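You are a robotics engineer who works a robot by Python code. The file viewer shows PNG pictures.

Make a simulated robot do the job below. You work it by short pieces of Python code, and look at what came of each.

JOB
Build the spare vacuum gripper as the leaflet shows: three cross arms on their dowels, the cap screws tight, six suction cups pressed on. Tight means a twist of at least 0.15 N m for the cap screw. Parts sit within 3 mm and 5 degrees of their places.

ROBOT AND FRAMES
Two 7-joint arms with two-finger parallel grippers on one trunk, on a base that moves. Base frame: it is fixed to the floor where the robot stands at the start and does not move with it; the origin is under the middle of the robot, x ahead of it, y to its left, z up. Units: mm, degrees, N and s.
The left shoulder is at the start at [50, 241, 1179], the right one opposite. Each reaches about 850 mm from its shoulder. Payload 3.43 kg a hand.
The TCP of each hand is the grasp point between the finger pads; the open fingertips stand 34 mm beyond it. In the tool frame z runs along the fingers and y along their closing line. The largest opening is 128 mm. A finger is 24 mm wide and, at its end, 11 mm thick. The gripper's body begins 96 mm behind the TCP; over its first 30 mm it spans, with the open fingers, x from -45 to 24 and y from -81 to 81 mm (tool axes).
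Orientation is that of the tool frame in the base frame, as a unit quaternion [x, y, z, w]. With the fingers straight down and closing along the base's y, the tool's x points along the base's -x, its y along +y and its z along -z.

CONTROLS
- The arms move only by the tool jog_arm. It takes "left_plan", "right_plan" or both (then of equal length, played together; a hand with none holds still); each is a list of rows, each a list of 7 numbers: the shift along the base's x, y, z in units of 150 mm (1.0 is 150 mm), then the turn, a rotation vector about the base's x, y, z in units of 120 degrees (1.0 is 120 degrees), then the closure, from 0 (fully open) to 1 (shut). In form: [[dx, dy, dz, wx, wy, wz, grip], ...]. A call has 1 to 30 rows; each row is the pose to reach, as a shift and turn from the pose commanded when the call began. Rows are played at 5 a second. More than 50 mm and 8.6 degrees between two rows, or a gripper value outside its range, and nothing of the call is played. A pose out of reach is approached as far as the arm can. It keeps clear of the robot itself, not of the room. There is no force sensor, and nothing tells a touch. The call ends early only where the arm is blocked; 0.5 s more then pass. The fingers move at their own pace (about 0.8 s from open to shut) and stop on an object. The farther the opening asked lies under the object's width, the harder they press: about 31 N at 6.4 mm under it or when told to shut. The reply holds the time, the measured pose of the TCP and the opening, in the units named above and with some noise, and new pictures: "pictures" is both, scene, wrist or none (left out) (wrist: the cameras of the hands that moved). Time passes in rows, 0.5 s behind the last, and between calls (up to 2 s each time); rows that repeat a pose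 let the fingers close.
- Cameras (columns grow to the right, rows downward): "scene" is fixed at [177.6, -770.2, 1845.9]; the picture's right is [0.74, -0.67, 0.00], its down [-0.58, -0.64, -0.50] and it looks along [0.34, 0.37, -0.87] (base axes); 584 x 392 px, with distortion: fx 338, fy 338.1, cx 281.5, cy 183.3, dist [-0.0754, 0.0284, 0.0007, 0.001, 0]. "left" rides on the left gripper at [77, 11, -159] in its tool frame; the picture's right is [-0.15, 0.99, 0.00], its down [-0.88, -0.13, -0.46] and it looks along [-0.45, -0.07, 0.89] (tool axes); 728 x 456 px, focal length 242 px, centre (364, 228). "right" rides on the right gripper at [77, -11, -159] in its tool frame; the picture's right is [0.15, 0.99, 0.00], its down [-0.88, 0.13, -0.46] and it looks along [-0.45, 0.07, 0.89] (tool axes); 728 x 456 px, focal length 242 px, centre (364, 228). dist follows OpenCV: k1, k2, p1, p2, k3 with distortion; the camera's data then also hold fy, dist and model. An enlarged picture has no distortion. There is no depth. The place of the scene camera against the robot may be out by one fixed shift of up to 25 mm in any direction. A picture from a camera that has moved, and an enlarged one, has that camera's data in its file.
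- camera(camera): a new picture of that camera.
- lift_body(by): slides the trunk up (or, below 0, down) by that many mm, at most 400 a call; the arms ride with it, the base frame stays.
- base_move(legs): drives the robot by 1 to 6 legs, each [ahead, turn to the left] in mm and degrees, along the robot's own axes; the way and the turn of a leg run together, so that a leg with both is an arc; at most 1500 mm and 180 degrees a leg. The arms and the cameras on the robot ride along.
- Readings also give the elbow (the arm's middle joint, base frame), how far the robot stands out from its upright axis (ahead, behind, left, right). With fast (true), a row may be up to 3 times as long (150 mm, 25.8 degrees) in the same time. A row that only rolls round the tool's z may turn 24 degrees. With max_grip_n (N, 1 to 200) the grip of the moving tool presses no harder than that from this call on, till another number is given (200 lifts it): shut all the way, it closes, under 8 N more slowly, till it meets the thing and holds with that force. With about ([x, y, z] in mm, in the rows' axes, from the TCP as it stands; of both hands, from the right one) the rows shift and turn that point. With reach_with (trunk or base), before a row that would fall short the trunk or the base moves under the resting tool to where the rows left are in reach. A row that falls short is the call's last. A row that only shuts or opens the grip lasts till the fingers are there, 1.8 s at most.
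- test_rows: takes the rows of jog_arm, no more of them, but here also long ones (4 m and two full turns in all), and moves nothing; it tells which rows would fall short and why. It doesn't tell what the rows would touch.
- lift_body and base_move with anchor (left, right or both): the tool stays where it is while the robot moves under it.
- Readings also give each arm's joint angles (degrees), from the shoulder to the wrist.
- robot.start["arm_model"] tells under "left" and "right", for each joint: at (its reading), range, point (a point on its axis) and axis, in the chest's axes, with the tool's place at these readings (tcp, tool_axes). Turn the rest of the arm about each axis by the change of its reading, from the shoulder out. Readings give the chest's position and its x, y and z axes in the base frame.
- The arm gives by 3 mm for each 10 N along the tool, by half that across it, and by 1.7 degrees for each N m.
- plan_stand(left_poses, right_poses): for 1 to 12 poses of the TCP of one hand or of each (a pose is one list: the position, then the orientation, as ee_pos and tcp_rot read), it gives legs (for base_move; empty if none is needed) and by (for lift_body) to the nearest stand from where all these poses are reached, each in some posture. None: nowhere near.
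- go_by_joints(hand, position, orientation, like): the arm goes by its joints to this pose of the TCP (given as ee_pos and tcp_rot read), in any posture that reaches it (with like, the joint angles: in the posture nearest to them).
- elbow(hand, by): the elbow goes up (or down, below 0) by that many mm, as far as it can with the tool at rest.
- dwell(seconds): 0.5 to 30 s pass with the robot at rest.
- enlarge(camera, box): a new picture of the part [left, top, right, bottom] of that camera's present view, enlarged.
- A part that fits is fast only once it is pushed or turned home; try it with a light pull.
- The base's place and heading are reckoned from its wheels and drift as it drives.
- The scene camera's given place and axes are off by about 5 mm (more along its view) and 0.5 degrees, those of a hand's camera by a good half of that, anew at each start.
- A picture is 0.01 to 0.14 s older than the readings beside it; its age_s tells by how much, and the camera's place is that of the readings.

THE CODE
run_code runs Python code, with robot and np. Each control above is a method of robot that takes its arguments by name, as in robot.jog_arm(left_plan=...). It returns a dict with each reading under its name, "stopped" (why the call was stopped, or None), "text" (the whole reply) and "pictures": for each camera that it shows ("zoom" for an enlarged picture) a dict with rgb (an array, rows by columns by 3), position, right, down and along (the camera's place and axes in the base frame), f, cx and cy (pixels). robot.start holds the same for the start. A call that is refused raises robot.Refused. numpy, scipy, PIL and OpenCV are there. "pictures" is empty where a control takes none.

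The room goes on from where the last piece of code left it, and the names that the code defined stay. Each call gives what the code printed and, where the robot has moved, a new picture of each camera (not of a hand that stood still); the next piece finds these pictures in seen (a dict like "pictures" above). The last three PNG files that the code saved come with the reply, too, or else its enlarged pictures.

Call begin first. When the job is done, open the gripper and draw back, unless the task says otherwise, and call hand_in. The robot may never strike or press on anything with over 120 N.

Request:
begin()

```text
The code runs in /workdir/runs/start0.
time: 0.0
left_ee_pos: [372.8, -26.5, 1164.5]
left_tcp_rot: [0.0, 1.0, 0.0, 0.001]
left_gripper_width: 128.2
left_joint angles: [123.5, 7.8, -88.7, 86.0, 122.9, -97.5, 80.9]
left_elbow: [309.2, 266.1, 1350.8]
right_ee_pos: [276.3, -343.6, 1158.7]
right_tcp_rot: [0.001, 1.0, 0.0, -0.001]
right_gripper_width: 128.0
right_joint angles: [2.7, 109.9, 33.9, 122.5, -52.0, 107.0, -136.0]
right_elbow: [61.7, -528.4, 1296.2]
trunk travel left (down, up): [-350.0, 51.0]
robot x, y, heading: [0.7, 0.7, 0.0]
stands out: [417.0, 280.0, 316.0, 600.0]
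chest position: [0.4, -1.4, 1178.6]
chest axes: [[1.0, 0.0, 0.0], [0.0, 1.0, 0.0], [0.0, 0.0, 1.0]]
at 0 s; pictures: scene, right, left
```

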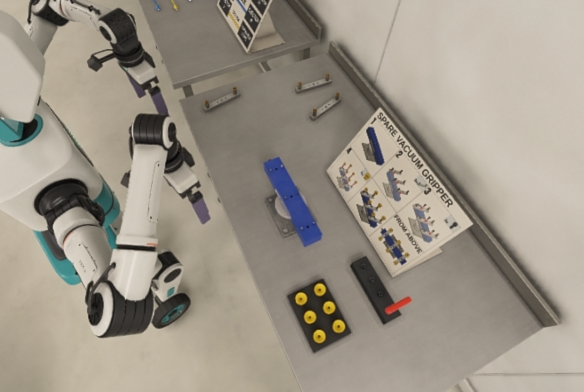

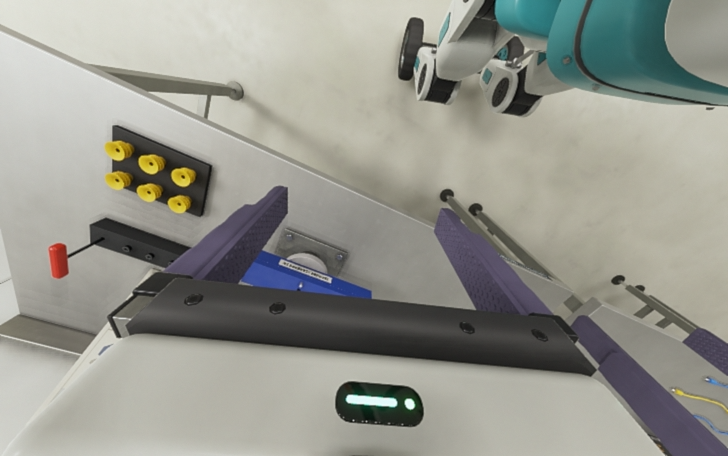

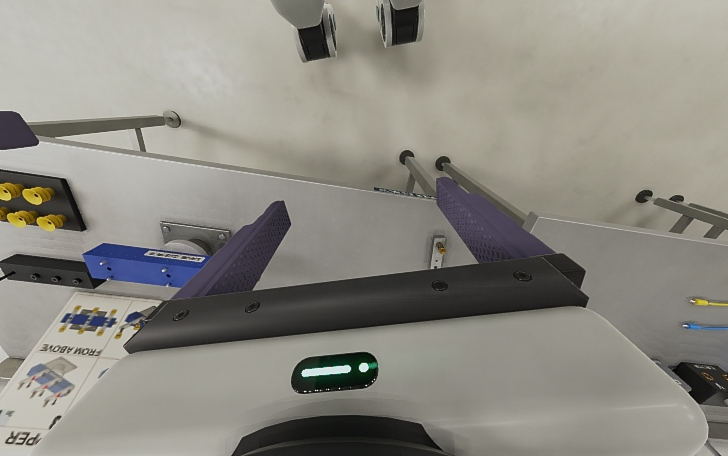

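```python
import json
print(robot.start.keys())
print(robot.start['arm_model'])
print(robot.start['text'])
from PIL import Image
def save(p,name):
    Image.fromarray(np.asarray(p['rgb']).astype('uint8')).save(name)
r=robot.enlarge(camera='scene',box=[320,100,480,285]); print(r['text']); p=r['pictures']['zoom']; print({k:v for k,v in p.items() if k!='rgb'},p['rgb'].shape); save(p,'a.png')
r=robot.enlarge(camera='scene',box=[240,145,350,255]);save(r['pictures']['zoom'],'b.png')
r=robot.enlarge(camera='scene',box=[275,240,425,360]);save(r['pictures']['zoom'],'c.png')
```

```text
dict_keys(['stopped', 'text', 'time', 'left_ee_pos', 'left_tcp_rot', 'left_gripper_width', 'left_joint angles', 'left_elbow', 'right_ee_pos', 'right_tcp_rot', 'right_gripper_width', 'right_joint angles', 'right_elbow', 'trunk travel left (down, up)', 'robot x, y, heading', 'stands out', 'chest position', 'chest axes', 'pictures', 'arm_model'])
{'left': {'at': [123.5, 7.78, -88.74, 86.04, 122.94, -97.51, 80.86], 'range': [[-66.0, 170.0], [-23.0, 147.0], [-147.0, 147.0], [2.0, 144.0], [-164.0, 164.0], [-115.0, 115.0], [-172.0, 172.0]], 'point': [[50.0, 176.8, 0.0], [50.0, 241.2, 0.0], [126.8, 253.7, 50.9], [308.1, 263.3, 171.4], [339.6, 173.4, 194.7], [371.8, -26.3, 221.4], [371.8, -26.3, 166.4]], 'axis': [[0.0, -1.0, 0.0], [-0.5519, 0.0, 0.8339], [-0.8262, -0.1354, -0.5468], [0.5543, -0.0218, -0.8321], [-0.1576, 0.9788, -0.1307], [-0.9873, -0.1589, 0.0], [0.0, 0.0, 1.0]], 'slides': [False, False, False, False, False, False, False], 'tcp': [371.8, -26.3, -14.6], 'tool_axes': [[-1.0, 0.0, 0.0], [0.0, 1.0, 0.0], [0.0, 0.0, -1.0]]}, 'right': {'at': [2.71, 109.94, 33.87, 122.45, -51.97, 107.0, -135.97], 'range': [[-66.0, 170.0], [-23.0, 147.0], [-147.0, 147.0], [2.0, 144.0], [-164.0, 164.0], [-115.0, 115.0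], [-172.0, 172.0]], 'point': [[50.0, -176.7, 0.0], [50.0, -241.1, 0.0], [48.5, -328.6, 31.7], [61.1, -528.8, 116.8], [135.5, -478.8, 156.7], [275.8, -343.2, 216.2], [275.7, -343.2, 161.2]], 'axis': [[0.0, -1.0, 0.0], [-0.9989, 0.0, -0.0472], [-0.0161, -0.9401, 0.3406], [-0.5935, 0.2832, 0.7534], [0.6876, 0.6648, 0.2919], [-0.695, 0.719, -0.0001], [-0.0003, -0.0004, -1.0]], 'slides': [False, False, False, False, False, False, False], 'tcp': [275.7, -343.2, -19.8], 'tool_axes': [[-1.0, 0.0, 0.0003], [0.0, 1.0, -0.0004], [-0.0003, -0.0004, -1.0]]}}
time: 0.0
left_ee_pos: [372.8, -26.5, 1164.5]
left_tcp_rot: [0.0, 1.0, 0.0, 0.001]
left_gripper_width: 128.2
left_joint angles: [123.5, 7.8, -88.7, 86.0, 122.9, -97.5, 80.9]
left_elbow: [309.2, 266.1, 1350.8]
right_ee_pos: [276.3, -343.6, 1158.7]
right_tcp_rot: [0.001, 1.0, 0.0, -0.001]
right_gripper_width: 128.0
right_joint angles: [2.7, 109.9, 33.9, 122.5, -52.0, 107.0, -136.0]
right_elbow: [61.7, -528.4, 1296.2]
trunk travel left (down, up): [-350.0, 51.0]
robot x, y, heading: [0.7, 0.7, 0.0]
stands out: [417.0, 280.0, 316.0, 600.0]
chest position: [0.4, -1.4, 1178.6]
chest axes: [[1.0, 0.0, 0.0], [0.0, 1.0, 0.0], [0.0, 0.0, 1.0]]
2.06 times; it has an f, cx and cy of its own
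{'position': array([ 177.6, -770.2, 1845.9]), 'right': array([ 0.7405, -0.6721,  0.    ]), 'down': array([-0.5818, -0.641 , -0.5006]), 'along': array([ 0.3365,  0.3707, -0.8657]), 'f': 696.2, 'cx': 42.3, 'cy': 176.3, 'age_s': 0.113} (391, 584, 3)
at 0 s; pictures: a.png, b.png, c.png
```

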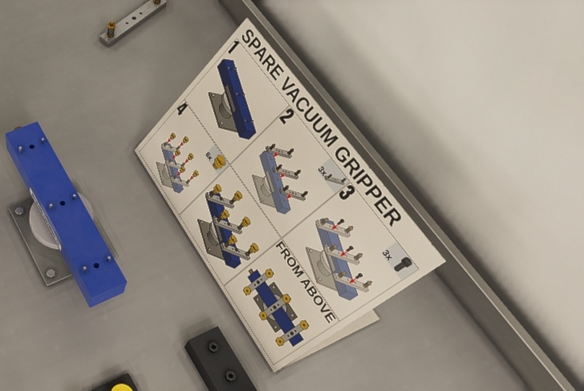

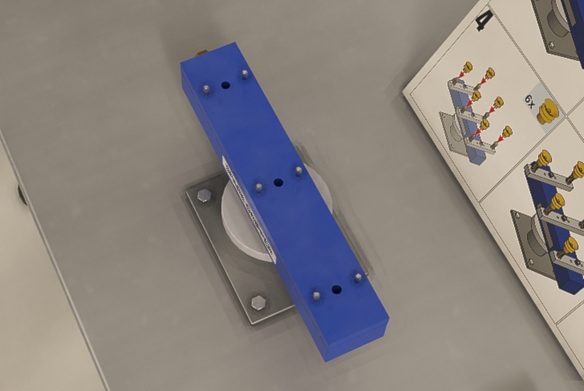

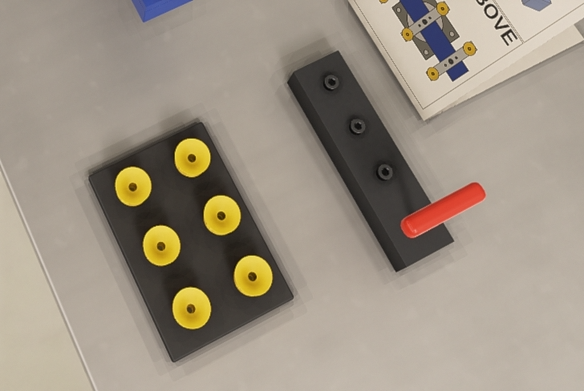

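```python
r=robot.enlarge(camera='scene',box=[325,110,415,210]);save(r['pictures']['zoom'],'a.png')
r=robot.enlarge(camera='scene',box=[355,170,470,275]);save(r['pictures']['zoom'],'b.png')
r=robot.enlarge(camera='scene',box=[190,60,350,135]);save(r['pictures']['zoom'],'c.png')
```

```text
at 0 s; pictures: a.png, b.png, c.png
```

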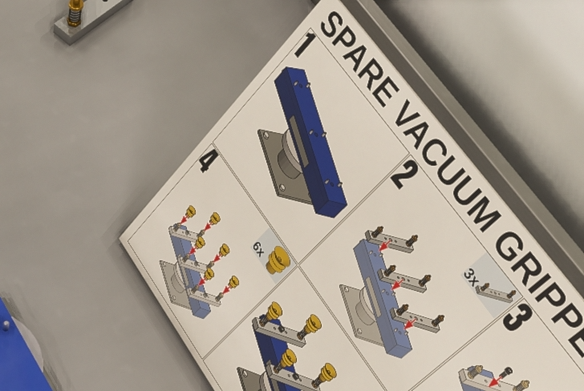

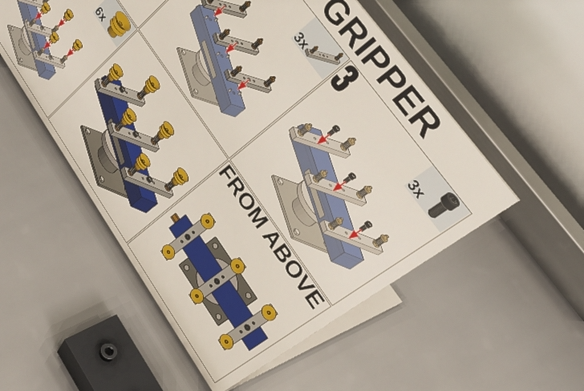

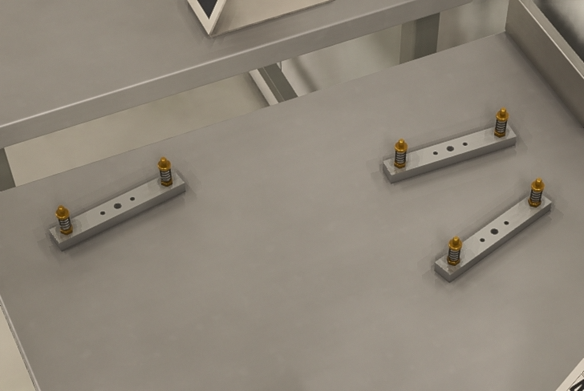

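```python
import cv2
from scipy.spatial.transform import Rotation as Rot
np.set_printoptions(precision=2,suppress=True,linewidth=150)
def ray(p,u,v):
    x=(u-p['cx'])/p['f']; y=(v-p['cy'])/p.get('fy',p['f'])
    if p.get('dist') is not None:
        K=np.array([[p['f'],0,p['cx']],[0,p.get('fy',p['f']),p['cy']],[0,0,1.]])
        x,y=cv2.undistortPoints(np.array([[[u,v]]],float),K,np.array(p['dist'],float))[0,0]
    d=np.array(p['right'])*x+np.array(p['down'])*y+np.array(p['along'])
    return np.array(p['position'],float),d/np.linalg.norm(d)
def onz(p,u,v,z):
    o,d=ray(p,u,v); return o+d*(z-o[2])/d[2]
def tri(*obs):
    A=np.zeros((3,3));b=np.zeros(3);rs=[]
    for p,u,v in obs:
        o,d=ray(p,u,v);M=np.eye(3)-np.outer(d,d);A+=M;b+=M@o;rs.append((o,M))
    X=np.linalg.solve(A,b)
    return X,np.array([np.linalg.norm(M@(X-o)) for o,M in rs])
def proj(p,X):
    d=np.array(X,float)-np.array(p['position']);z=d@np.array(p['along'])
    return np.array([p['cx']+p['f']*(d@np.array(p['right']))/z,p['cy']+p['f']*(d@np.array(p['down']))/z])
S0=robot.start['pictures']
for k,p in S0.items(): print(k,{a:b for a,b in p.items() if a!='rgb'})
sc,R0,L0=S0['scene'],S0['right'],S0['left']
print('cup',tri((sc,320,289),(R0,180,203)))
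print('cup',tri((sc,301,298),(R0,184,175),(L0,38,194)))
print('key',tri((sc,398,305),(R0,58,260)))
print('bolt',tri((sc,270,198),(R0,340,257),(L0,221,238)))
print('nip',tri((sc,207,102),(L0,444,250)))
for z in (850,900):
  for n,(u,v) in dict(tl=(182,99),fl=(300,390),back=(335,52),br=(545,325)).items(): print(z,n,onz(sc,u,v,z))
```

```text
scene {'position': array([ 177.6, -770.2, 1845.9]), 'right': array([ 0.74, -0.67,  0.  ]), 'down': array([-0.58, -0.64, -0.5 ]), 'along': array([ 0.34,  0.37, -0.87]), 'f': 338.0, 'cx': 281.5, 'cy': 183.3, 'fy': 338.1, 'dist': array([-0.08,  0.03,  0.  ,  0.  ,  0.  ]), 'model': 'radial', 'age_s': 0.113}
right {'position': array([ 199.7, -355.3, 1318.2]), 'right': array([-0.15,  0.99, -0.  ]), 'down': array([0.88, 0.13, 0.46]), 'along': array([ 0.45,  0.07, -0.89]), 'f': 242.1, 'cx': 364.0, 'cy': 228.0, 'age_s': 0.018}
left {'position': array([ 294.5,  -16.2, 1321.6]), 'right': array([ 0.15,  0.99, -0.  ]), 'down': array([ 0.88, -0.13,  0.46]), 'along': array([ 0.45, -0.07, -0.89]), 'f': 242.1, 'cx': 364.0, 'cy': 228.0, 'age_s': 0.043}
cup (array([ 409.91, -681.15,  883.22]), array([8.41, 8.41]))
cup (array([ 354.71, -664.11,  877.59]), array([8.42, 8.03, 1.86]))
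key (array([ 508.16, -849.99,  966.61]), array([9.56, 9.56]))
bolt (array([ 502.1 , -363.52,  865.4 ]), array([8.25, 5.7 , 3.52]))
nip (array([587.77, 108.46, 883.31]), array([5.47, 5.47]))
850 tl [531.4  216.91 850.  ]
850 fl [ 188.86 -827.82  850.  ]
850 back [1196.43   -2.72  850.  ]
850 br [  805.9  -1188.22   850.  ]
900 tl [513.64 167.35 900.  ]
900 fl [ 188.29 -824.93  900.  ]
900 back [1145.28  -41.25  900.  ]
900 br [  774.35 -1167.23   900.  ]
at 0 s; pictures: none, as the robot has not moved
```

```python
sc['dist']=np.array([-0.0754,0.0284,0.0007,0.001,0])
print(sc['right'][0],sc['along'][0])
th=np.radians(-18.2);U=np.array([np.cos(th),np.sin(th),0]);V=np.array([-np.sin(th),np.cos(th),0])
for n,(u,v,z) in dict(armA=(222,101,870),armB=(314,85,870),armC=(326,107,870),body=(292,199,940),bodyL=(281,164,940),bodyR=(306,233,940),cup1=(301,298,890),cup6=(339,326,890),scr1=(369,268,890),scr3=(381,293,890),key=(398,305,970),leafL=(326,165,860),leafR=(393,277,860),leafT=(381,108,1050),tl=(182,99,860),fl=(300,390,860)).items():
    X=onz(sc,u,v,z);print(n,X,round(X@U),round(X@V))
r=robot.enlarge(camera='right',box=[30,100,230,290]);save(r['pictures']['zoom'],'a.png')
r=robot.enlarge(camera='left',box=[70,200,250,320]);save(r['pictures']['zoom'],'b.png')
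r=robot.enlarge(camera='left',box=[370,170,490,280]);save(r['pictures']['zoom'],'c.png')
```

```text
0.7405 0.3365
armA [634.5   79.96 870.  ] 578 274
armB [ 962.79 -100.55  870.  ] 946 205
armC [ 912.57 -215.85  870.  ] 934 80
body [ 516.43 -444.04  940.  ] 629 -261
bodyL [ 576.52 -328.35  940.  ] 650 -132
bodyR [ 471.33 -550.77  940.  ] 620 -376
cup1 [ 344.05 -666.47  890.  ] 535 -526
cup6 [ 368.07 -787.31  890.  ] 596 -633
scr1 [ 546.41 -738.04  890.  ] 750 -530
scr3 [ 517.25 -807.43  890.  ] 744 -605
key [ 497.45 -852.91  970.  ] 739 -655
leafL [ 725.06 -397.67  860.  ] 813 -151
leafR [ 589.67 -802.92  860.  ] 811 -579
leafT [ 904.09 -437.04 1050.  ] 995 -133
tl [527.85 207.   860.  ] 437 362
fl [ 188.74 -827.24  860.  ] 438 -727
at 0 s; pictures: a.png, b.png, c.png
```

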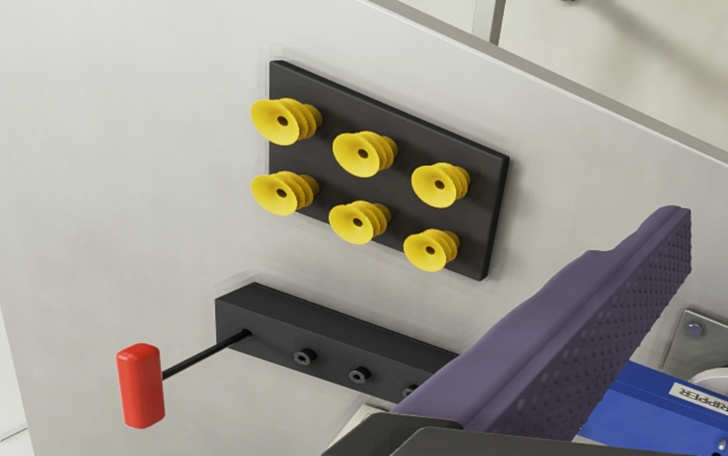

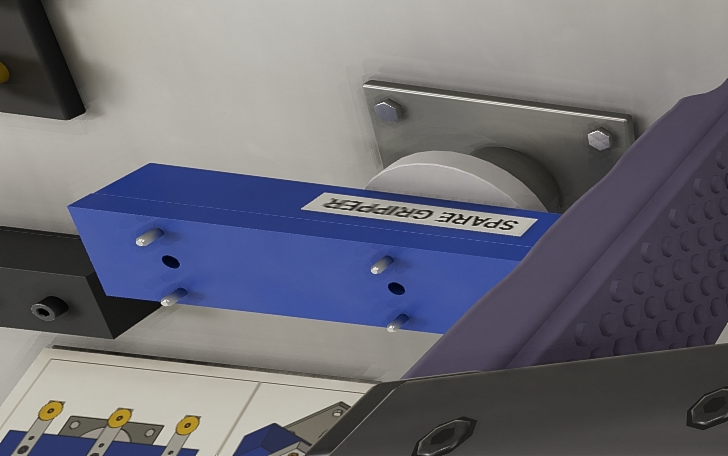

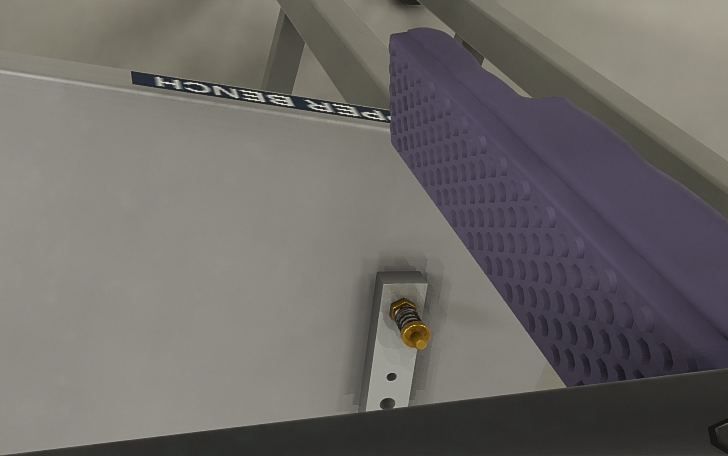

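```python
for n,(p,u,v,z) in dict(w1=(R0,437,100,60),w2=(R0,515,113,60),big=(R0,410,78,80),lw1=(L0,318,60,60),lw2=(L0,402,44,60),legR=(R0,235,90,0),legL=(R0,447,196,0),legL2=(L0,407,157,0),legR2=(L0,172,118,0)).items():
    X=onz(p,u,v,z);print(n,X,round(X@U),round(X@V))
r=robot.enlarge(camera='right',box=[380,0,728,220]);save(r['pictures']['zoom'],'a.png')
r=robot.enlarge(camera='scene',box=[0,60,260,350]);save(r['pictures']['zoom'],'b.png')
r=robot.enlarge(camera='right',box=[60,30,300,180]);save(r['pictures']['zoom'],'c.png')
```

```text
w1 [133.92 -27.62  60.  ] 136 16
w2 [132.4  349.61  60.  ] 17 373
big [  70.08 -173.25   80.  ] 121 -143
lw1 [  98.79 -190.13   60.  ] 153 -150
lw2 [ 96.28 172.97  60.  ] 37 194
legR [ 230.82 -970.07    0.  ] 522 -849
legL [593.3  182.07   0.  ] 507 358
legL2 [577.8  171.32   0.  ] 495 343
legR2 [ 216.35 -973.65    0.  ] 510 -857
at 0 s; pictures: a.png, b.png, c.png
```

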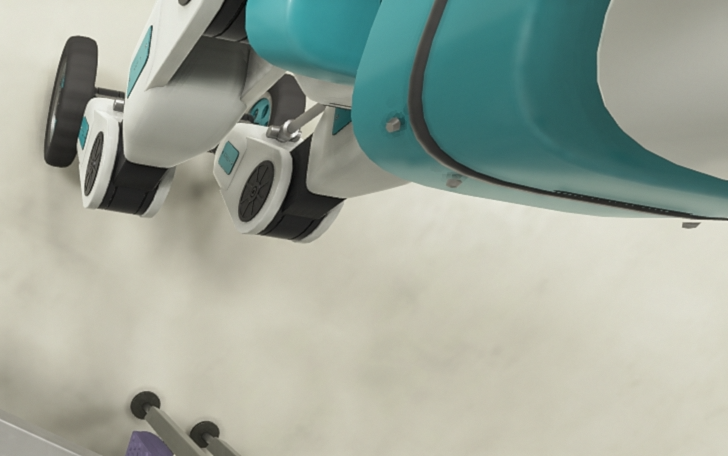

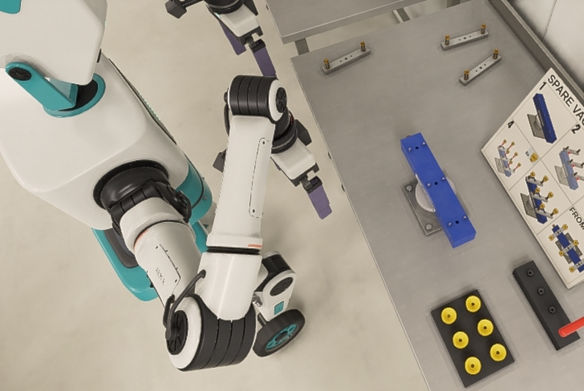

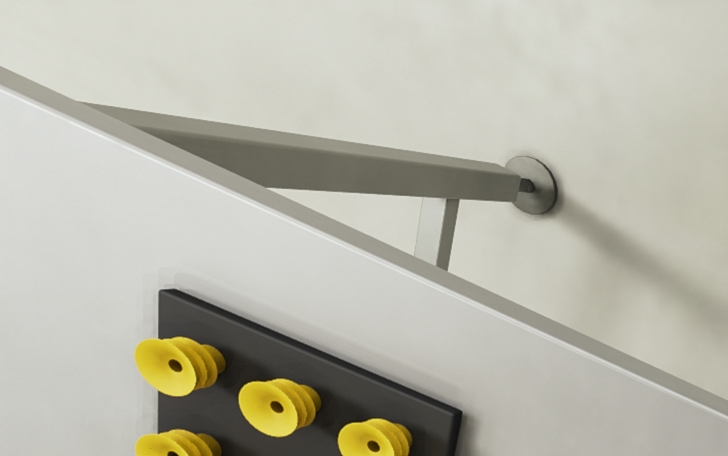

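```python
print(tri((R0,437,100),(L0,318,60)),tri((R0,515,113),(L0,402,44)))
for z in (700,800,860,950,1050):
    print(z,[onz(R0,u,v,z).round() for u,v in ((550,70),(575,87),(640,100),(720,104))])
def quat(yaw=0,tilt=0):
    # fingers down, tool x toward robot at yaw 0; tilt>0 fingers point forward
    R=Rot.from_euler('z',yaw,degrees=True)*Rot.from_euler('y',-tilt,degrees=True)*Rot.from_quat([0,1,0,0])
    return R
print(quat(0,20).as_matrix())
q=list(quat(-18).as_quat()); q2=list(quat(-18,20).as_quat())
r=robot.plan_stand(left_poses=[[962,-100,900]+q2,[912,-215,900]+q2,[634,80,900]+q,[485,-540,980]+q2],right_poses=[[497,-852,1000]+q,[560,-340,1060]+q,[344,-666,890]+q]);print(r['text'])
```

```text
(array([ 158.21, -133.7 ,  463.79]), array([3.28, 3.28])) (array([159.  , 110.41, 484.45]), array([4.04, 4.04]))
700 [array([ 76.,  30., 700.]), array([ 98., 100., 700.]), array([100., 258., 700.]), array([ 81., 443., 700.])]
800 [array([ 96., -33., 800.]), array([114.,  26., 800.]), array([116., 159., 800.]), array([100., 314., 800.])]
860 [array([108., -70., 860.]), array([124., -18., 860.]), array([126., 100., 860.]), array([112., 236., 860.])]
950 [array([ 126., -126.,  950.]), array([139., -84., 950.]), array([140.,  10., 950.]), array([129., 120., 950.])]
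1050 [array([ 146., -188., 1050.]), array([ 156., -158., 1050.]), array([ 156.,  -89., 1050.]), array([ 148.,   -9., 1050.])]
[[-0.94  0.    0.34]
 [ 0.    1.    0.  ]
 [-0.34  0.   -0.94]]
legs: None
by: None
at 0 s; pictures: scene
```

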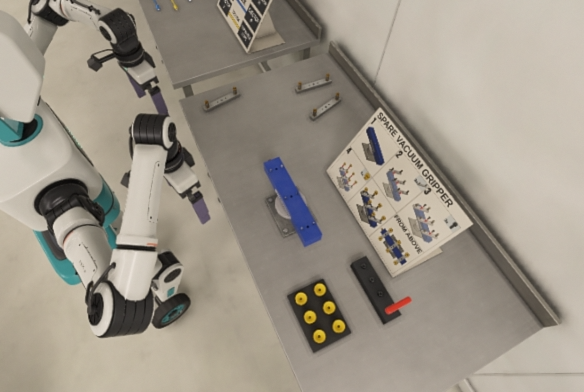

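```python
from scipy.optimize import least_squares
AM=robot.start['arm_model']
def fk(hand,q,full=False):
    m=AM[hand];R=np.eye(3);t=np.zeros(3);pts=[]
    for i in range(7):
        p=np.array(m['point'][i]);a=np.array(m['axis'][i]);a=a/np.linalg.norm(a)
        pts.append(R@p+t)
        Ri=Rot.from_rotvec(a*np.radians(q[i]-m['at'][i])).as_matrix()
        t=R@(p-Ri@p)+t;R=R@Ri
    P=R@np.array(m['tcp'])+t;O=R@np.array(m['tool_axes']).T
    return (P,O,pts) if full else (P,O)
def ik(hand,P,Rm,q0):
    m=AM[hand];lo,hi=np.array(m['range']).T
    def f(q):
        p,o=fk(hand,q);return np.r_[p-P,Rot.from_matrix(o@Rm.T).as_rotvec()*300,(q-q0)*0.01]
    s=least_squares(f,np.clip(q0,lo+3,hi-3),bounds=(lo+2,hi-2),max_nfev=60)
    return s.x,np.linalg.norm(s.fun[:6])
qL=np.array(AM['left']['at']);qR=np.array(AM['right']['at'])
for bu,bv in ((250,-100),(250,-160),(250,-220)):
    print('stand',bu,bv)
    for n,h,(u,v,z),yaw,tilt in (('B','left',(946,205,895),0,25),('B','left',(946,205,895),0,15),('C','left',(934,80,895),25,15),('A','left',(578,274,895),10,0),('dR','left',(625,-365,985),0,0),('dR','left',(625,-365,985),0,20),('dM','left',(630,-260,985),0,0),('key','right',(739,-655,1000),0,0),('dL','right',(640,-155,1100),0,0)):
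        q,e=ik(h,np.array([u-bu,v-bv,z-1179.]),quat(yaw,tilt).as_matrix(),qL if h=='left' else qR)
        print(n,tilt,q.round(),round(e,1))
# bench edge from hand cameras
for z in (855,865):
  print([ (round(onz(R0,u,v,z)@U),round(onz(R0,u,v,z)@V)) for u,v in ((0,28),(200,117),(400,207))],[ (round(onz(L0,u,v,z)@U),round(onz(L0,u,v,z)@V)) for u,v in ((50,142),(200,165),(370,191))])
```

```text
stand 250 -100
B 25 [  91.   34. -107.   57.   88.  -53.   27.] 0.0
B 15 [  90.   24. -107.   37.  100.  -65.   13.] 0.0
C 15 [  91.   10. -108.   39.   92.  -70.   56.] 0.0
A 0 [ 102.   86. -112.  126.   84.  -81.   50.] 0.0
dR 0 [ 97. -21. -90.  66.  97. -83.  87.] 61.7
dR 20 [ 96. -21. -90.  78.  76. -85.  99.] 60.9
dM 0 [ 107.  -17. -101.   71.  111.  -81.   84.] 0.0
key 0 [ -64.  111.   64.   76.  -85.   89. -170.] 42.2
dL 0 [ -64.  145.   89.  111.  -65.   89. -103.] 50.1
stand 250 -160
B 25 [  90.   38. -106.   53.   92.  -53.   17.] 0.0
B 15 [  88.   26. -105.   29.  103.  -66.    3.] 0.0
C 15 [  92.   17. -112.   43.   95.  -68.   52.] 0.0
A 0 [ 101.   93. -110.  120.   85.  -82.   37.] 0.0
dR 0 [ 97. -21. -90.  65.  97. -89.  86.] 14.9
dR 20 [ 97. -21. -90.  79.  77. -91. 100.] 14.0
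dM 0 [ 108.   -5. -101.   85.  109.  -79.   87.] 0.0
key 0 [ -64.  115.   63.   77.  -80.   89. -170.] 8.5
dL 0 [ -64.  145.   89.  114.  -66.   83. -100.] 95.4
stand 250 -220
B 25 [  88.   40. -105.   44.   99.  -53.    4.] 0.0
B 15 [ 84.  21. -88.   8.  93. -70. -14.] 3.5
C 15 [  91.   23. -109.   43.   94.  -68.   46.] 0.0
A 0 [ 101.   96. -109.  111.   86.  -83.   25.] 0.0
dR 0 [ 108.  -14. -101.   76.  111.  -80.   86.] 0.0
dR 20 [ 115.  -15. -104.   91.   94.  -75.  105.] 0.0
dM 0 [ 108.    6. -101.   97.  107.  -79.   87.] 0.0
key 0 [ -46.  126.   33.   83.  -63.   76. -167.] 0.0
dL 0 [-64. 145.  89. 116. -66.  76. -99.] 141.3
[(456, -814), (447, -522), (436, -125)] [(444, -482), (441, -216), (437, 114)]
[(453, -802), (444, -517), (433, -128)] [(441, -470), (438, -209), (433, 113)]
at 0 s; pictures: none, as the robot has not moved
```

```python
rng=np.random.default_rng(0)
for s in ([123.5,7.8,88.7,86,-122.9,-97.5,-80.9],[123.5,7.8,-88.7,86,122.9,-97.5,80.9]):
    print(fk('right',np.array(s)))
seed=np.array([100,50,100,100,-95,-80,-50.])
bu,bv=250,-220
for n,(u,v,z),yaw,tilt in (('key',(739,-655,1000),0,0),('dL',(640,-155,1100),0,0),('dM',(630,-260,1100),0,0),('dR',(625,-365,1100),0,0),('cup',(535,-526,900),0,0),('home',(580,-520,1170),0,0)):
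    q,e=ik('right',np.array([u-bu,v-bv,z-1179.]),quat(yaw,tilt).as_matrix(),seed);print(n,q.round(),round(e,1),fk('right',q,True)[2][3].round())
```

```text
(array([ 304.17, -568.8 ,  -59.23]), array([[-0.97,  0.22,  0.02],
       [ 0.22,  0.96,  0.15],
       [ 0.02,  0.15, -0.99]]))
(array([372.26,  26.49, -14.22]), array([[-1.,  0.,  0.],
       [ 0.,  1.,  0.],
       [-0.,  0., -1.]]))
key [ 115.  -13.  115.   83. -117.  -76.  -61.] 0.0 [ 331. -188.  122.]
dL [ 109.  -21.  145.    4. -123. -113.   24.] 188.7 [ 333. -141.   80.]
dM [ 108.  -21.  145.    4. -132. -113.   21.] 187.8 [ 334. -141.   75.]
dR [ 152.  -21.  145.  100. -137.  -83.  -41.] 140.9 [ 202. -141.  252.]
cup [133. -21. 145. 139. -97. -41. -94.] 19.6 [ 274. -141.  190.]
home [ 168.  -21.  145.  109. -155.  -78.  -40.] 29.0 [ 127. -141.  284.]
at 0 s; pictures: none, as the robot has not moved
```

```python
seed=np.array([105,50,-105,100,95,-80,60.])
for n,(u,v,z),yaw,tilt in (('key',(739,-655,1000),0,0),('dL',(640,-155,1100),0,0),('dM',(630,-260,1100),0,0),('dR',(625,-365,1100),0,0),('cup',(535,-526,900),0,0),('home',(580,-520,1170),0,0)):
    q,e=ik('right',np.array([u-bu,v-bv,z-1179.]),quat(yaw,tilt).as_matrix(),seed);print(n,q.round(),round(e,1),fk('right',q,True)[2][3].round())
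qh,e=ik('right',np.array([330,-330,-10.]),quat(0,0).as_matrix(),seed);print(qh,e)
r=robot.go_by_joints(hand='right',position=[330,-330,1169],orientation=[0,1,0,0],like=list(map(float,qh)));print(r['text'])
```

```text
key [ 108.   64. -105.   83.   98.  -92.   18.] 0.0 [ 198. -511.   43.]
dL [116.   1. -92.  83. 116. -92.  82.] 0.0 [ 329. -229.  137.]
dM [119.  21. -94. 102. 117. -91.  80.] 0.0 [ 312. -332.  141.]
dR [120.  40. -95. 112. 117. -94.  72.] 0.0 [ 268. -424.  125.]
cup [ 100.   82. -112.  140.   82.  -82.   58.] 0.0 [ 110. -546.    3.]
home [ 133.   65.  -94.  114.  122. -113.   55.] 0.0 [ 161. -514.  100.]
[ 141.01   68.5  -104.34  112.91  121.04 -113.     48.51] 0.002658975316159971
time: 6.1
left_ee_pos: [372.9, -26.4, 1164.6]
left_tcp_rot: [0.0, 1.0, 0.0, 0.001]
left_gripper_width: 128.2
left_joint angles: [123.5, 7.8, -88.6, 85.9, 122.9, -97.6, 80.8]
left_elbow: [308.9, 262.7, 1348.1]
right_ee_pos: [329.8, -330.5, 1169.2]
right_tcp_rot: [-0.001, 1.0, 0.001, 0.0]
right_gripper_width: 128.0
right_joint angles: [144.2, 68.2, -108.0, 112.6, 121.8, -112.1, 47.5]
right_elbow: [131.6, -522.9, 1279.4]
trunk travel left (down, up): [-350.0, 51.0]
robot x, y, heading: [0.7, 0.7, 0.0]
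stands out: [417.0, 280.0, 317.0, 589.0]
chest position: [-0.0, -0.6, 1177.9]
chest axes: [[1.0, 0.0, -0.0001], [0.0, 1.0, -0.0001], [0.0001, 0.0001, 1.0]]
at 6 s; pictures: scene, right
```

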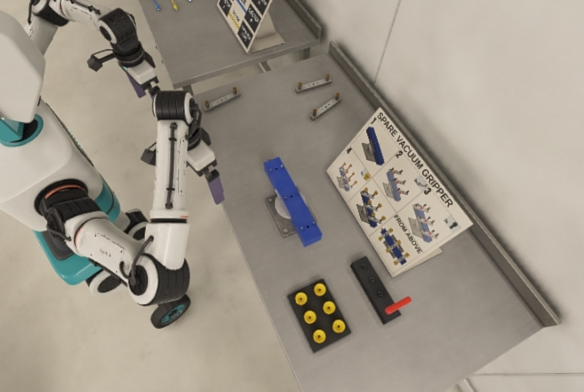

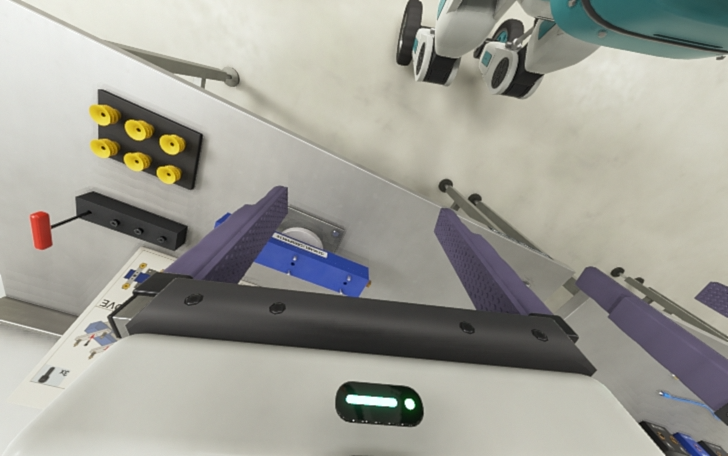

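```python
r=robot.base_move(legs=[[0,-77],[254,0],[0,60],[70,0]]);print(r['text'])
```

```text
time: 14.7
left_ee_pos: [466.8, -409.0, 1164.2]
left_tcp_rot: [0.159, 0.987, 0.0, 0.0]
left_gripper_width: 128.2
left_joint angles: [123.5, 7.7, -88.6, 85.9, 122.9, -97.7, 80.9]
left_elbow: [492.6, -112.8, 1347.4]
right_ee_pos: [330.2, -683.7, 1168.9]
right_tcp_rot: [0.158, 0.988, -0.001, 0.001]
right_gripper_width: 128.0
right_joint angles: [144.0, 68.1, -107.7, 112.9, 121.5, -112.2, 47.7]
right_elbow: [84.5, -804.7, 1282.1]
trunk travel left (down, up): [-349.0, 52.0]
robot x, y, heading: [123.7, -266.8, -18.4]
stands out: [417.0, 280.0, 316.0, 588.0]
chest position: [121.8, -268.1, 1176.6]
chest axes: [[0.9497, -0.3133, -0.0006], [0.3133, 0.9497, 0.0], [0.0006, -0.0002, 1.0]]
at 15 s; pictures: scene, right, left
```

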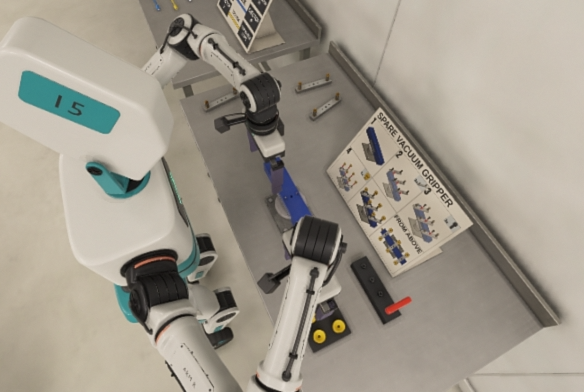

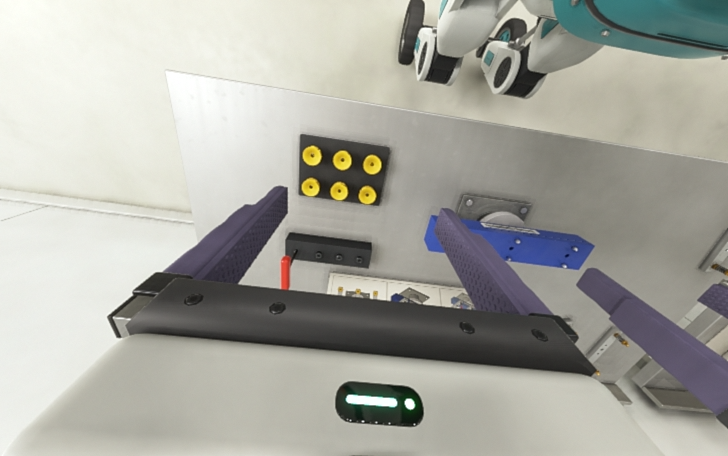

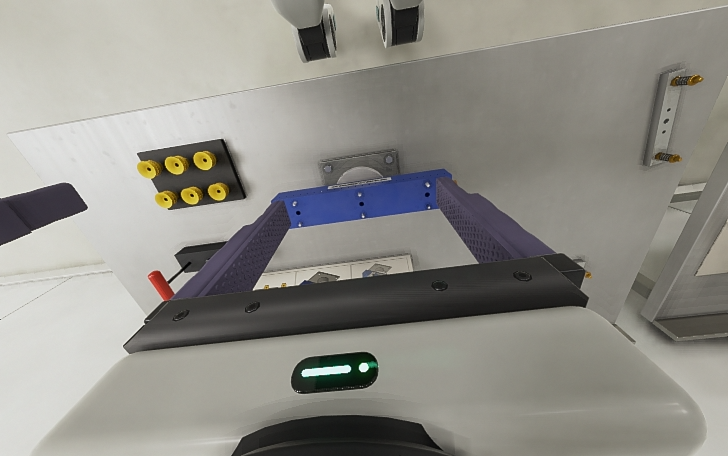

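```python
Rr,Ll=seen['right'],seen['left']
X,e=tri((Rr,166,70),(Ll,8,133));print(X,e,X@U,X@V)
zt=X[2]
print([ (round(onz(Rr,u,v,860)@U),round(onz(Rr,u,v,860)@V)) for u,v in ((166,70),(450,115),(728,160))],[ (round(onz(Ll,u,v,860)@U),round(onz(Ll,u,v,860)@V)) for u,v in ((8,133),(360,70),(715,7))])
for z in (800,860,900):
    print(z,[(round(onz(Rr,u,v,z)@U),round(onz(Rr,u,v,z)@V)) for u,v in ((570,31),(620,44),(680,55),(725,58))])
r=robot.enlarge(camera='scene',box=[120,130,280,300]);save(r['pictures']['zoom'],'b.png')
```

```text
[ 142.44 -997.33  836.7 ] [4.48 4.48] 446.8115982167354 -902.9448202352189
[(451, -888), (447, -410), (443, 132)] [(445, -870), (445, -232), (446, 293)]
800 [(288, -227), (292, -131), (291, -15), (283, 67)]
860 [(307, -265), (310, -179), (309, -77), (302, -4)]
900 [(319, -290), (323, -212), (322, -118), (315, -51)]
at 15 s; pictures: b.png
```

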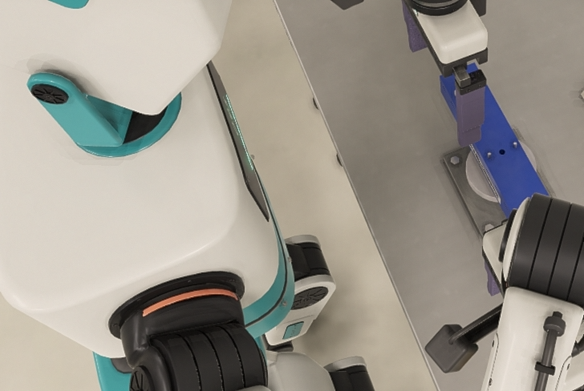

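```python
r=robot.base_move(legs=[[60,0]]);print(r['text'])
LAST=r
TH=-18.2
RT=Rot.from_euler('z',TH,degrees=True)   # bench frame -> base frame
def T2B(p): return RT.apply(np.array(p,float))
def B2T(p): return RT.inv().apply(np.array(p,float))
def pose(h,r=None):
    r=r or LAST
    return B2T(r[h+'_ee_pos']),RT.inv()*Rot.from_quat(r[h+'_tcp_rot'])
def ypr(R):
    M=R*Rot.from_quat([0,1,0,0]).inv()
    a=M.as_euler('ZYX',degrees=True);return np.array([a[0],-a[1],a[2]])
def toT(p):
    q=dict(p)
    for k in ('position','right','down','along'): q[k]=B2T(p[k])
    return q
def show(r=None):
    r=r or LAST
    for h in ('left','right'):
        P,R=pose(h,r);print(h,P,ypr(R),'w',r[h+'_gripper_width'],'q',np.array(r[h+'_joint angles']).round())
    if r.get('stopped'):print('STOPPED',r['stopped'])
show()
r=robot.dwell(seconds=0.5);LAST=r;show()
r=robot.dwell(seconds=0.5);LAST=r;show()
r=robot.camera(camera='left');print(r.keys(),r['text'])
```

```text
time: 16.0
left_ee_pos: [523.8, -428.1, 1164.8]
left_tcp_rot: [0.158, 0.988, 0.0, 0.0]
left_gripper_width: 128.2
left_joint angles: [123.5, 7.7, -88.6, 85.9, 122.9, -97.7, 80.9]
left_elbow: [552.6, -129.5, 1349.4]
right_ee_pos: [387.2, -704.2, 1169.4]
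right_tcp_rot: [0.157, 0.988, -0.002, 0.0]
right_gripper_width: 128.0
right_joint angles: [144.0, 68.1, -107.7, 112.9, 121.5, -112.2, 47.7]
right_elbow: [138.2, -823.5, 1281.6]
trunk travel left (down, up): [-349.0, 52.0]
robot x, y, heading: [177.9, -285.0, -18.0]
stands out: [417.0, 280.0, 316.0, 588.0]
chest position: [177.5, -288.2, 1178.4]
chest axes: [[0.9498, -0.3129, -0.0006], [0.3129, 0.9498, 0.0], [0.0005, -0.0002, 1.0]]
left [ 631.31 -243.08 1164.8 ] [ 0.03 -0.    0.  ] w 128.2 q [124.   8. -89.  86. 123. -98.  81.]
right [ 587.78 -548.03 1169.4 ] [ 0.14  0.04 -0.23] w 128.0 q [ 144.   68. -108.  113.  122. -112.   48.]
left [ 631.08 -243.05 1165.1 ] [ 0.03 -0.    0.  ] w 128.2 q [124.   8. -89.  86. 123. -98.  81.]
right [ 587.46 -548.03 1169.7 ] [ 0.14  0.04 -0.23] w 128.0 q [ 144.   68. -108.  113.  122. -112.   48.]
left [ 631.18 -243.02 1165.1 ] [ 0.03 -0.    0.  ] w 128.2 q [124.   8. -89.  86. 123. -98.  81.]
right [ 587.55 -548.   1169.6 ] [ 0.14  0.04 -0.23] w 128.0 q [ 144.   68. -108.  113.  122. -112.   48.]
dict_keys(['stopped', 'text', 'taken', 'pictures']) taken
at 17 s; pictures: scene, right, left
```

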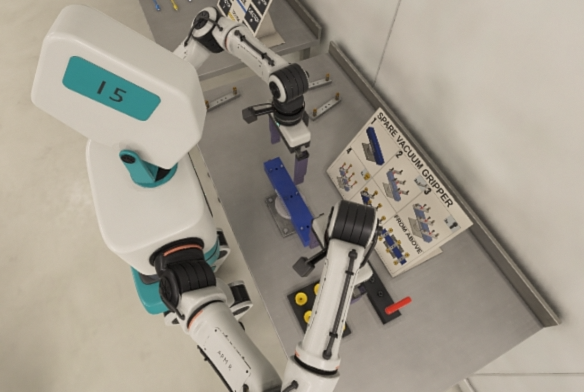

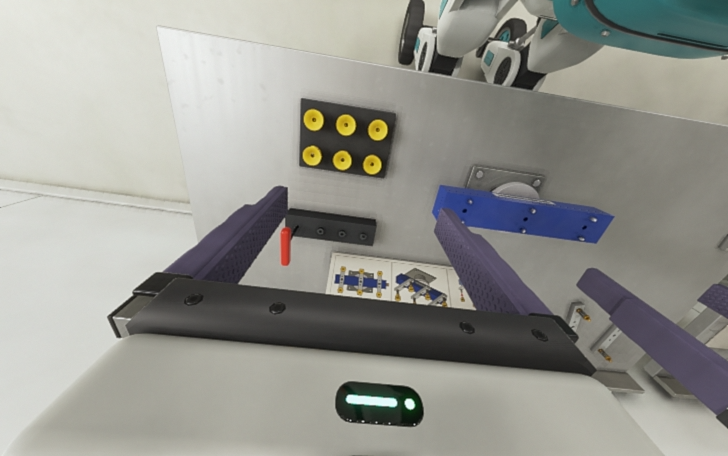

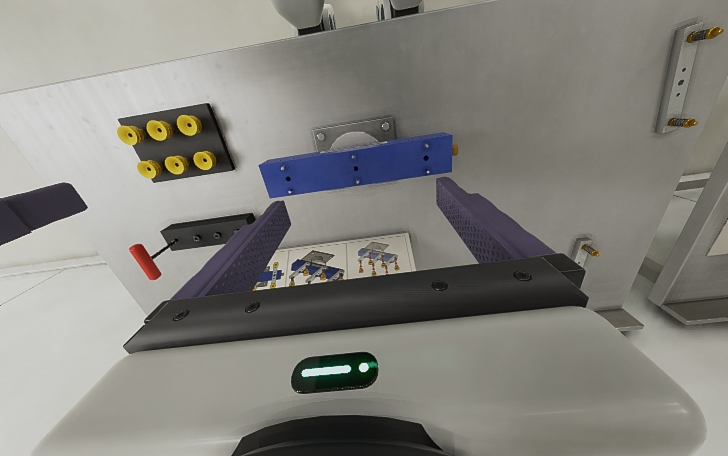

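```python
CMD={h:pose(h) for h in ('left','right')};GR={'left':0.0,'right':0.0}
def rows_for(h,P,R,g,step,astep,n=None):
    P0,R0_=CMD[h];d=T2B(P-P0);w=T2B((R*R0_.inv()).as_rotvec())
    if n is None: n=max(1,int(np.ceil(max(np.linalg.norm(d)/step,np.degrees(np.linalg.norm(w))/astep))))
    return [list(map(float,np.r_[d*k/n/150,np.degrees(w)*k/n/120,g])) for k in range(1,n+1)]
def mv(h,P=None,R=None,g=None,d=None,step=30,astep=7,hold=1,quiet=False,**kw):
    global LAST
    P0,R0_=CMD[h]
    P=P0.copy() if P is None else np.array(P,float)
    if d is not None: P=P+np.array(d,float)
    R=R0_ if R is None else R
    g=GR[h] if g is None else g
    n=max(1,int(np.ceil(max(np.linalg.norm(P-P0)/step,np.degrees((R*R0_.inv()).magnitude())/astep))))
    if n+hold>30:
        Pm=(P+P0)/2;Rm=Rot.from_rotvec((R*R0_.inv()).as_rotvec()/2)*R0_
        r=mv(h,Pm,Rm,g,None,step,astep,0,True,**kw)
        if r['stopped']: return r
        return mv(h,P,R,g,None,step,astep,hold,quiet,**kw)
    rows=rows_for(h,P,R,g,step,astep,n);rows+= [rows[-1]]*hold
    r=robot.jog_arm(**{h+'_plan':rows},**kw);LAST=r;GR[h]=g;CMD[h]=(P,R)
    Pm,Rm=pose(h)
    if r['stopped']:
        print('STOPPED',r['stopped']);CMD[h]=(Pm,Rm)
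    if not quiet or r['stopped']: print(h,Pm,ypr(Rm),'err',Pm-P,'w',r[h+'_gripper_width'],'q',np.array(r[h+'_joint angles']).round())
    return r
def test(h,P,R):
    rows=rows_for(h,np.array(P,float),R,GR[h],45,8)
    print(robot.test_rows(**{h+'_plan':rows[:30]})['text'])
def gw(w): return float(np.clip(1-w/128,0,1))
def cam(c): return toT(robot.camera(camera=c)['pictures'][c])
def zoom(c,box): return toT(robot.enlarge(camera=c,box=[int(round(b)) for b in box])['pictures']['zoom'])
for i in range(3):
    p=cam('left');print(p['position'],p['right'].round(4).tolist(),p['along'].round(4).tolist(),p['age_s'])
mv('left',[690,-300,1170],quat(0,25))
p=cam('left');save(p,'a.png')
```

```text
[ 553.59 -232.11 1322.3 ] [0.1465, 0.9891, 0.0001] [0.4492, -0.0664, -0.891] 0.029
[ 553.59 -232.11 1322.3 ] [0.1465, 0.9891, 0.0001] [0.4492, -0.0664, -0.891] 0.029
[ 553.59 -232.11 1322.3 ] [0.1465, 0.9891, 0.0001] [0.4492, -0.0664, -0.891] 0.029
left [ 690.97 -298.73 1169.  ] [-0.21 25.13  0.1 ] err [ 0.97  1.27 -1.  ] w 128.2 q [128.  -1. -93.  85. 104. -88.  86.]
at 18 s; pictures: scene, left, a.png
```

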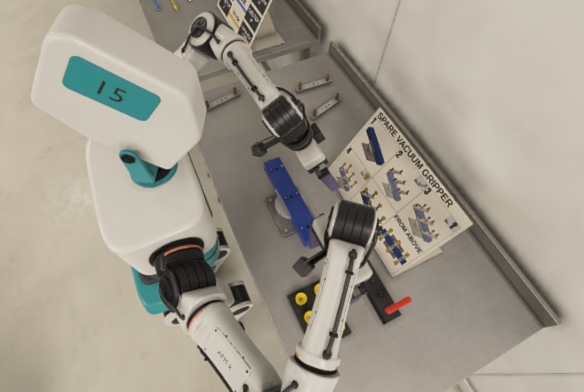

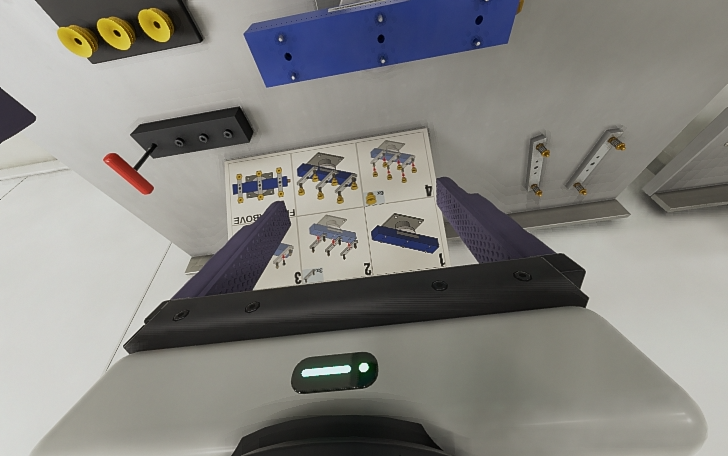

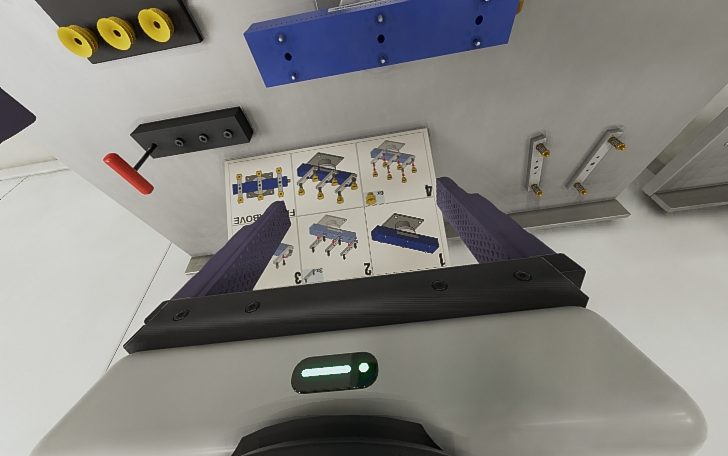

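```python
def save180(p,n): Image.fromarray(np.asarray(p['rgb'])[::-1,::-1].astype('uint8')).save(n)
save180(zoom('left',[225,145,365,225]),'a.png')
save180(zoom('left',[295,200,445,285]),'b.png')
save180(zoom('left',[320,130,440,210]),'c.png')
```

```text
at 18 s; pictures: a.png, b.png, c.png
```

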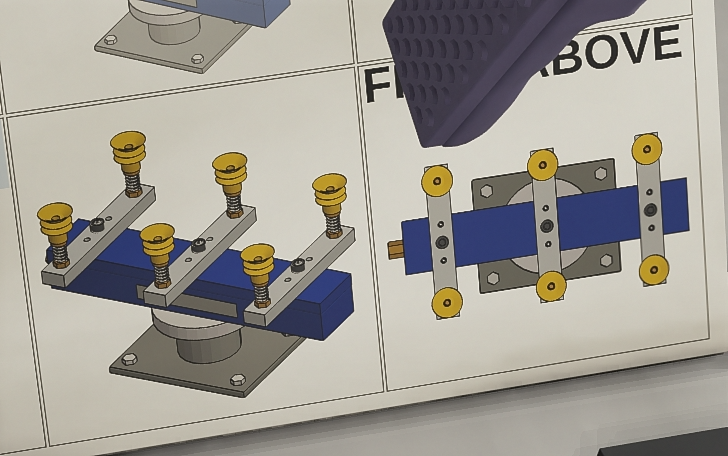

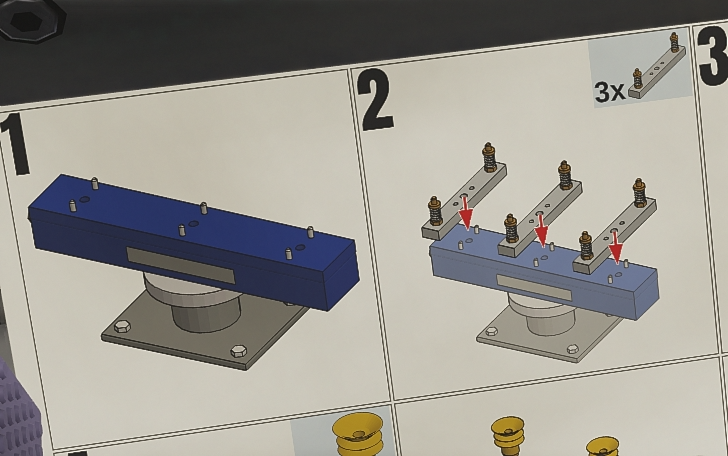

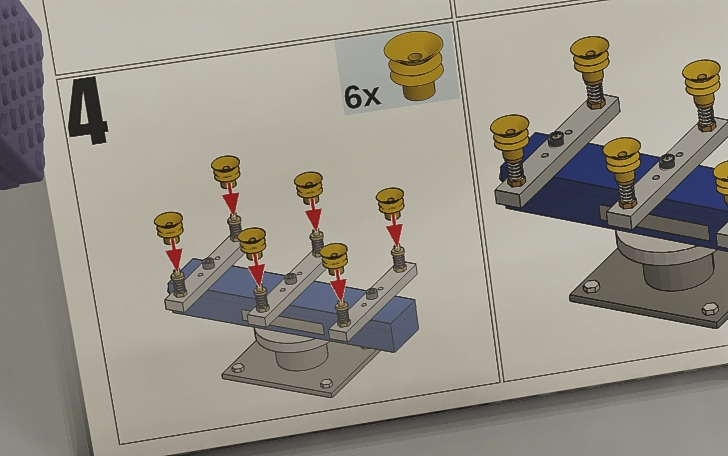

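```python
pL=cam('left');pR=cam('right')
H0=[tri((pL,479,20),(pR,593,220)),tri((pL,381,38),(pR,526,218)),tri((pL,288,57),(pR,464,211))]
print(H0)
H=np.array([h[0] for h in H0])
def zat(c,p,X,z=6):
    u,v=proj(p,X);w,h=728/z/2,456/z/2
    if not(5<u<723 and 5<v<451): return None
    u=np.clip(u,w,728-w);v=np.clip(v,h,456-h)
    return zoom(c,[u-w,v-h,u+w,v+h])
def blob(p,uv,rad,thr=None,mode='dark',ch=2,amin=30):
    im=np.asarray(p['rgb']).astype(float);g=im[...,ch] if ch is not None else im.mean(2)
    u,v=int(uv[0]),int(uv[1]);x0,y0=max(0,u-rad),max(0,v-rad);sub=cv2.GaussianBlur(g[y0:v+rad,x0:u+rad],(0,0),0.8)
    if sub.size==0: return None
    if thr is None: thr=(np.median(sub)+np.percentile(sub,0.5))/2
    m=(sub<thr).astype('uint8');n,lab,st,ce=cv2.connectedComponentsWithStats(m)
    best=None
    for i in range(1,n):
        x,y,w,h,a=st[i]
        if a<amin or x==0 or y==0 or x+w==sub.shape[1] or y+h==sub.shape[0]: continue
        dd=np.hypot(ce[i][0]+x0-uv[0],ce[i][1]+y0-uv[1])
        if best is None or a>best[1]: best=(ce[i]+[x0,y0],a,w,h)
    return best
z=zat('left',pL,H[1]);print(blob(z,proj(z,H[1]),50),z['f'],z['cx'],z['cy'],z['rgb'].shape);save(z,'a.png')
z=zat('right',pR,H[1]);print(blob(z,proj(z,H[1]),50));save(z,'b.png')
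```

```text
[(array([ 630.53, -158.57,  964.86]), array([6.25, 6.25])), (array([ 641.29, -259.01,  950.25]), array([1.07, 1.07])), (array([ 644.36, -367.  ,  947.83]), array([2.36, 2.36]))]
(array([363.63, 226.48]), np.int32(1704), np.int32(42), np.int32(52)) 1444.5 262.6 1355.8 (456, 728, 3)
(array([357.61, 241.93]), np.int32(540), np.int32(28), np.int32(25))
at 18 s; pictures: a.png, b.png
```

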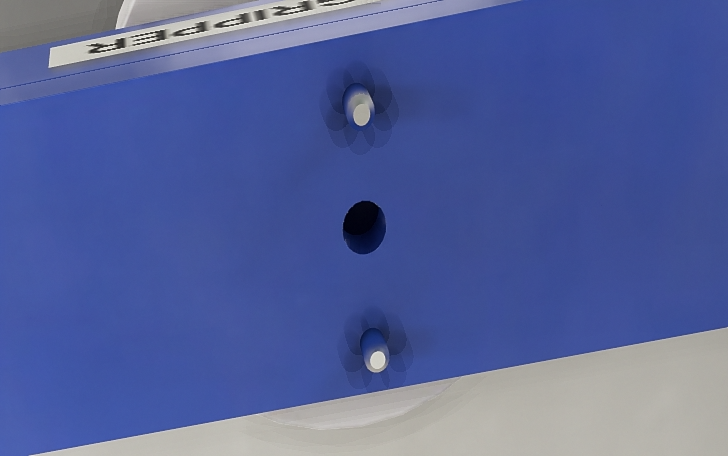

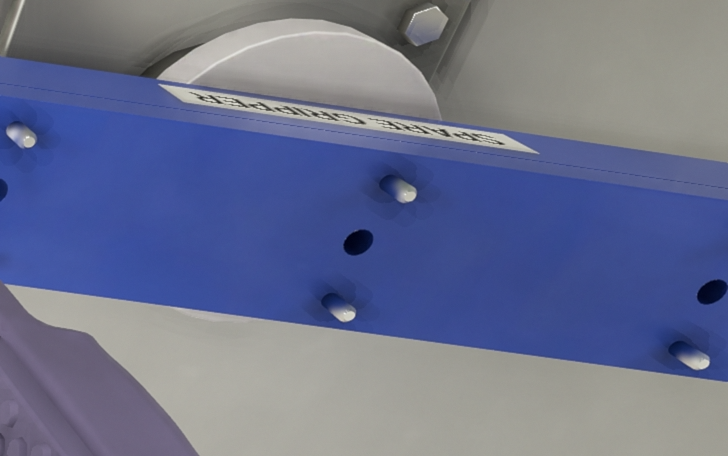

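```python
def Q(yaw=0,tilt=0,roll=0):
    return Rot.from_euler('ZYX',[yaw,-tilt,roll],degrees=True)*Rot.from_quat([0,1,0,0])
VIEWS=[]
def grab(h,pts,z=6):
    global LAST
    LAST=robot.dwell(seconds=0.5)
    P,R=pose(h);p=cam(h)
    v=dict(h=h,P=P,R=R,p=p,q=LAST[h+'_joint angles'],z=[zat(h,p,X,z) for X in pts]);return v
mv('right',[600,-640,1160],Q())
H[0]=[638,-153,950]
for P,a in (([640,-260,1120],(0,0,0)),([620,-250,1040],(0,0,0)),([640,-200,1050],(35,0,0)),([650,-230,1050],(0,20,0)),([640,-260,1050],(-45,0,0)),([640,-240,1060],(-90,0,0))):
    r=mv('left',P,Q(*a))
    if r['stopped']:break
    VIEWS.append(grab('left',H))
```

```text
right [ 602.39 -638.92 1158.4 ] [0.25 0.11 0.02] err [ 2.39  1.08 -1.6 ] w 128.0 q [ 154.   76. -123.  105.  112. -115.   29.]
left [ 638.76 -260.63 1117.7 ] [-0.1  -0.11 -0.02] err [-1.24 -0.63 -2.3 ] w 128.2 q [119.   6. -91.  87. 118. -93.  82.]
left [ 617.42 -251.12 1039.6 ] [ 0.14 -0.    0.  ] err [-2.58 -1.12 -0.4 ] w 128.2 q [114.   8. -96.  99. 113. -84.  89.]
left [ 639.17 -198.81 1048.7 ] [35.   -0.32  0.16] err [-0.83  1.19 -1.3 ] w 128.2 q [ 118.   16. -101.  102.  116.  -82.  116.]
left [ 648.4  -230.09 1049.4 ] [-0.05 20.06  0.07] err [-1.6  -0.09 -0.6 ] w 128.2 q [ 121.   11. -101.  112.   97.  -78.   99.]
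left [ 639.11 -260.73 1048.4 ] [-45.14  -0.1   -0.06] err [-0.89 -0.73 -1.6 ] w 128.2 q [112.   6. -94.  93. 112. -87.  40.]
left [ 639.7  -239.48 1059.2 ] [-90.03   0.16   0.03] err [-0.3   0.52 -0.8 ] w 128.2 q [109.  10. -89.  96. 109. -92.  -4.]
at 32 s; pictures: scene, right, left, 073_zoom.png, 074_zoom.png, 075_zoom.png
```

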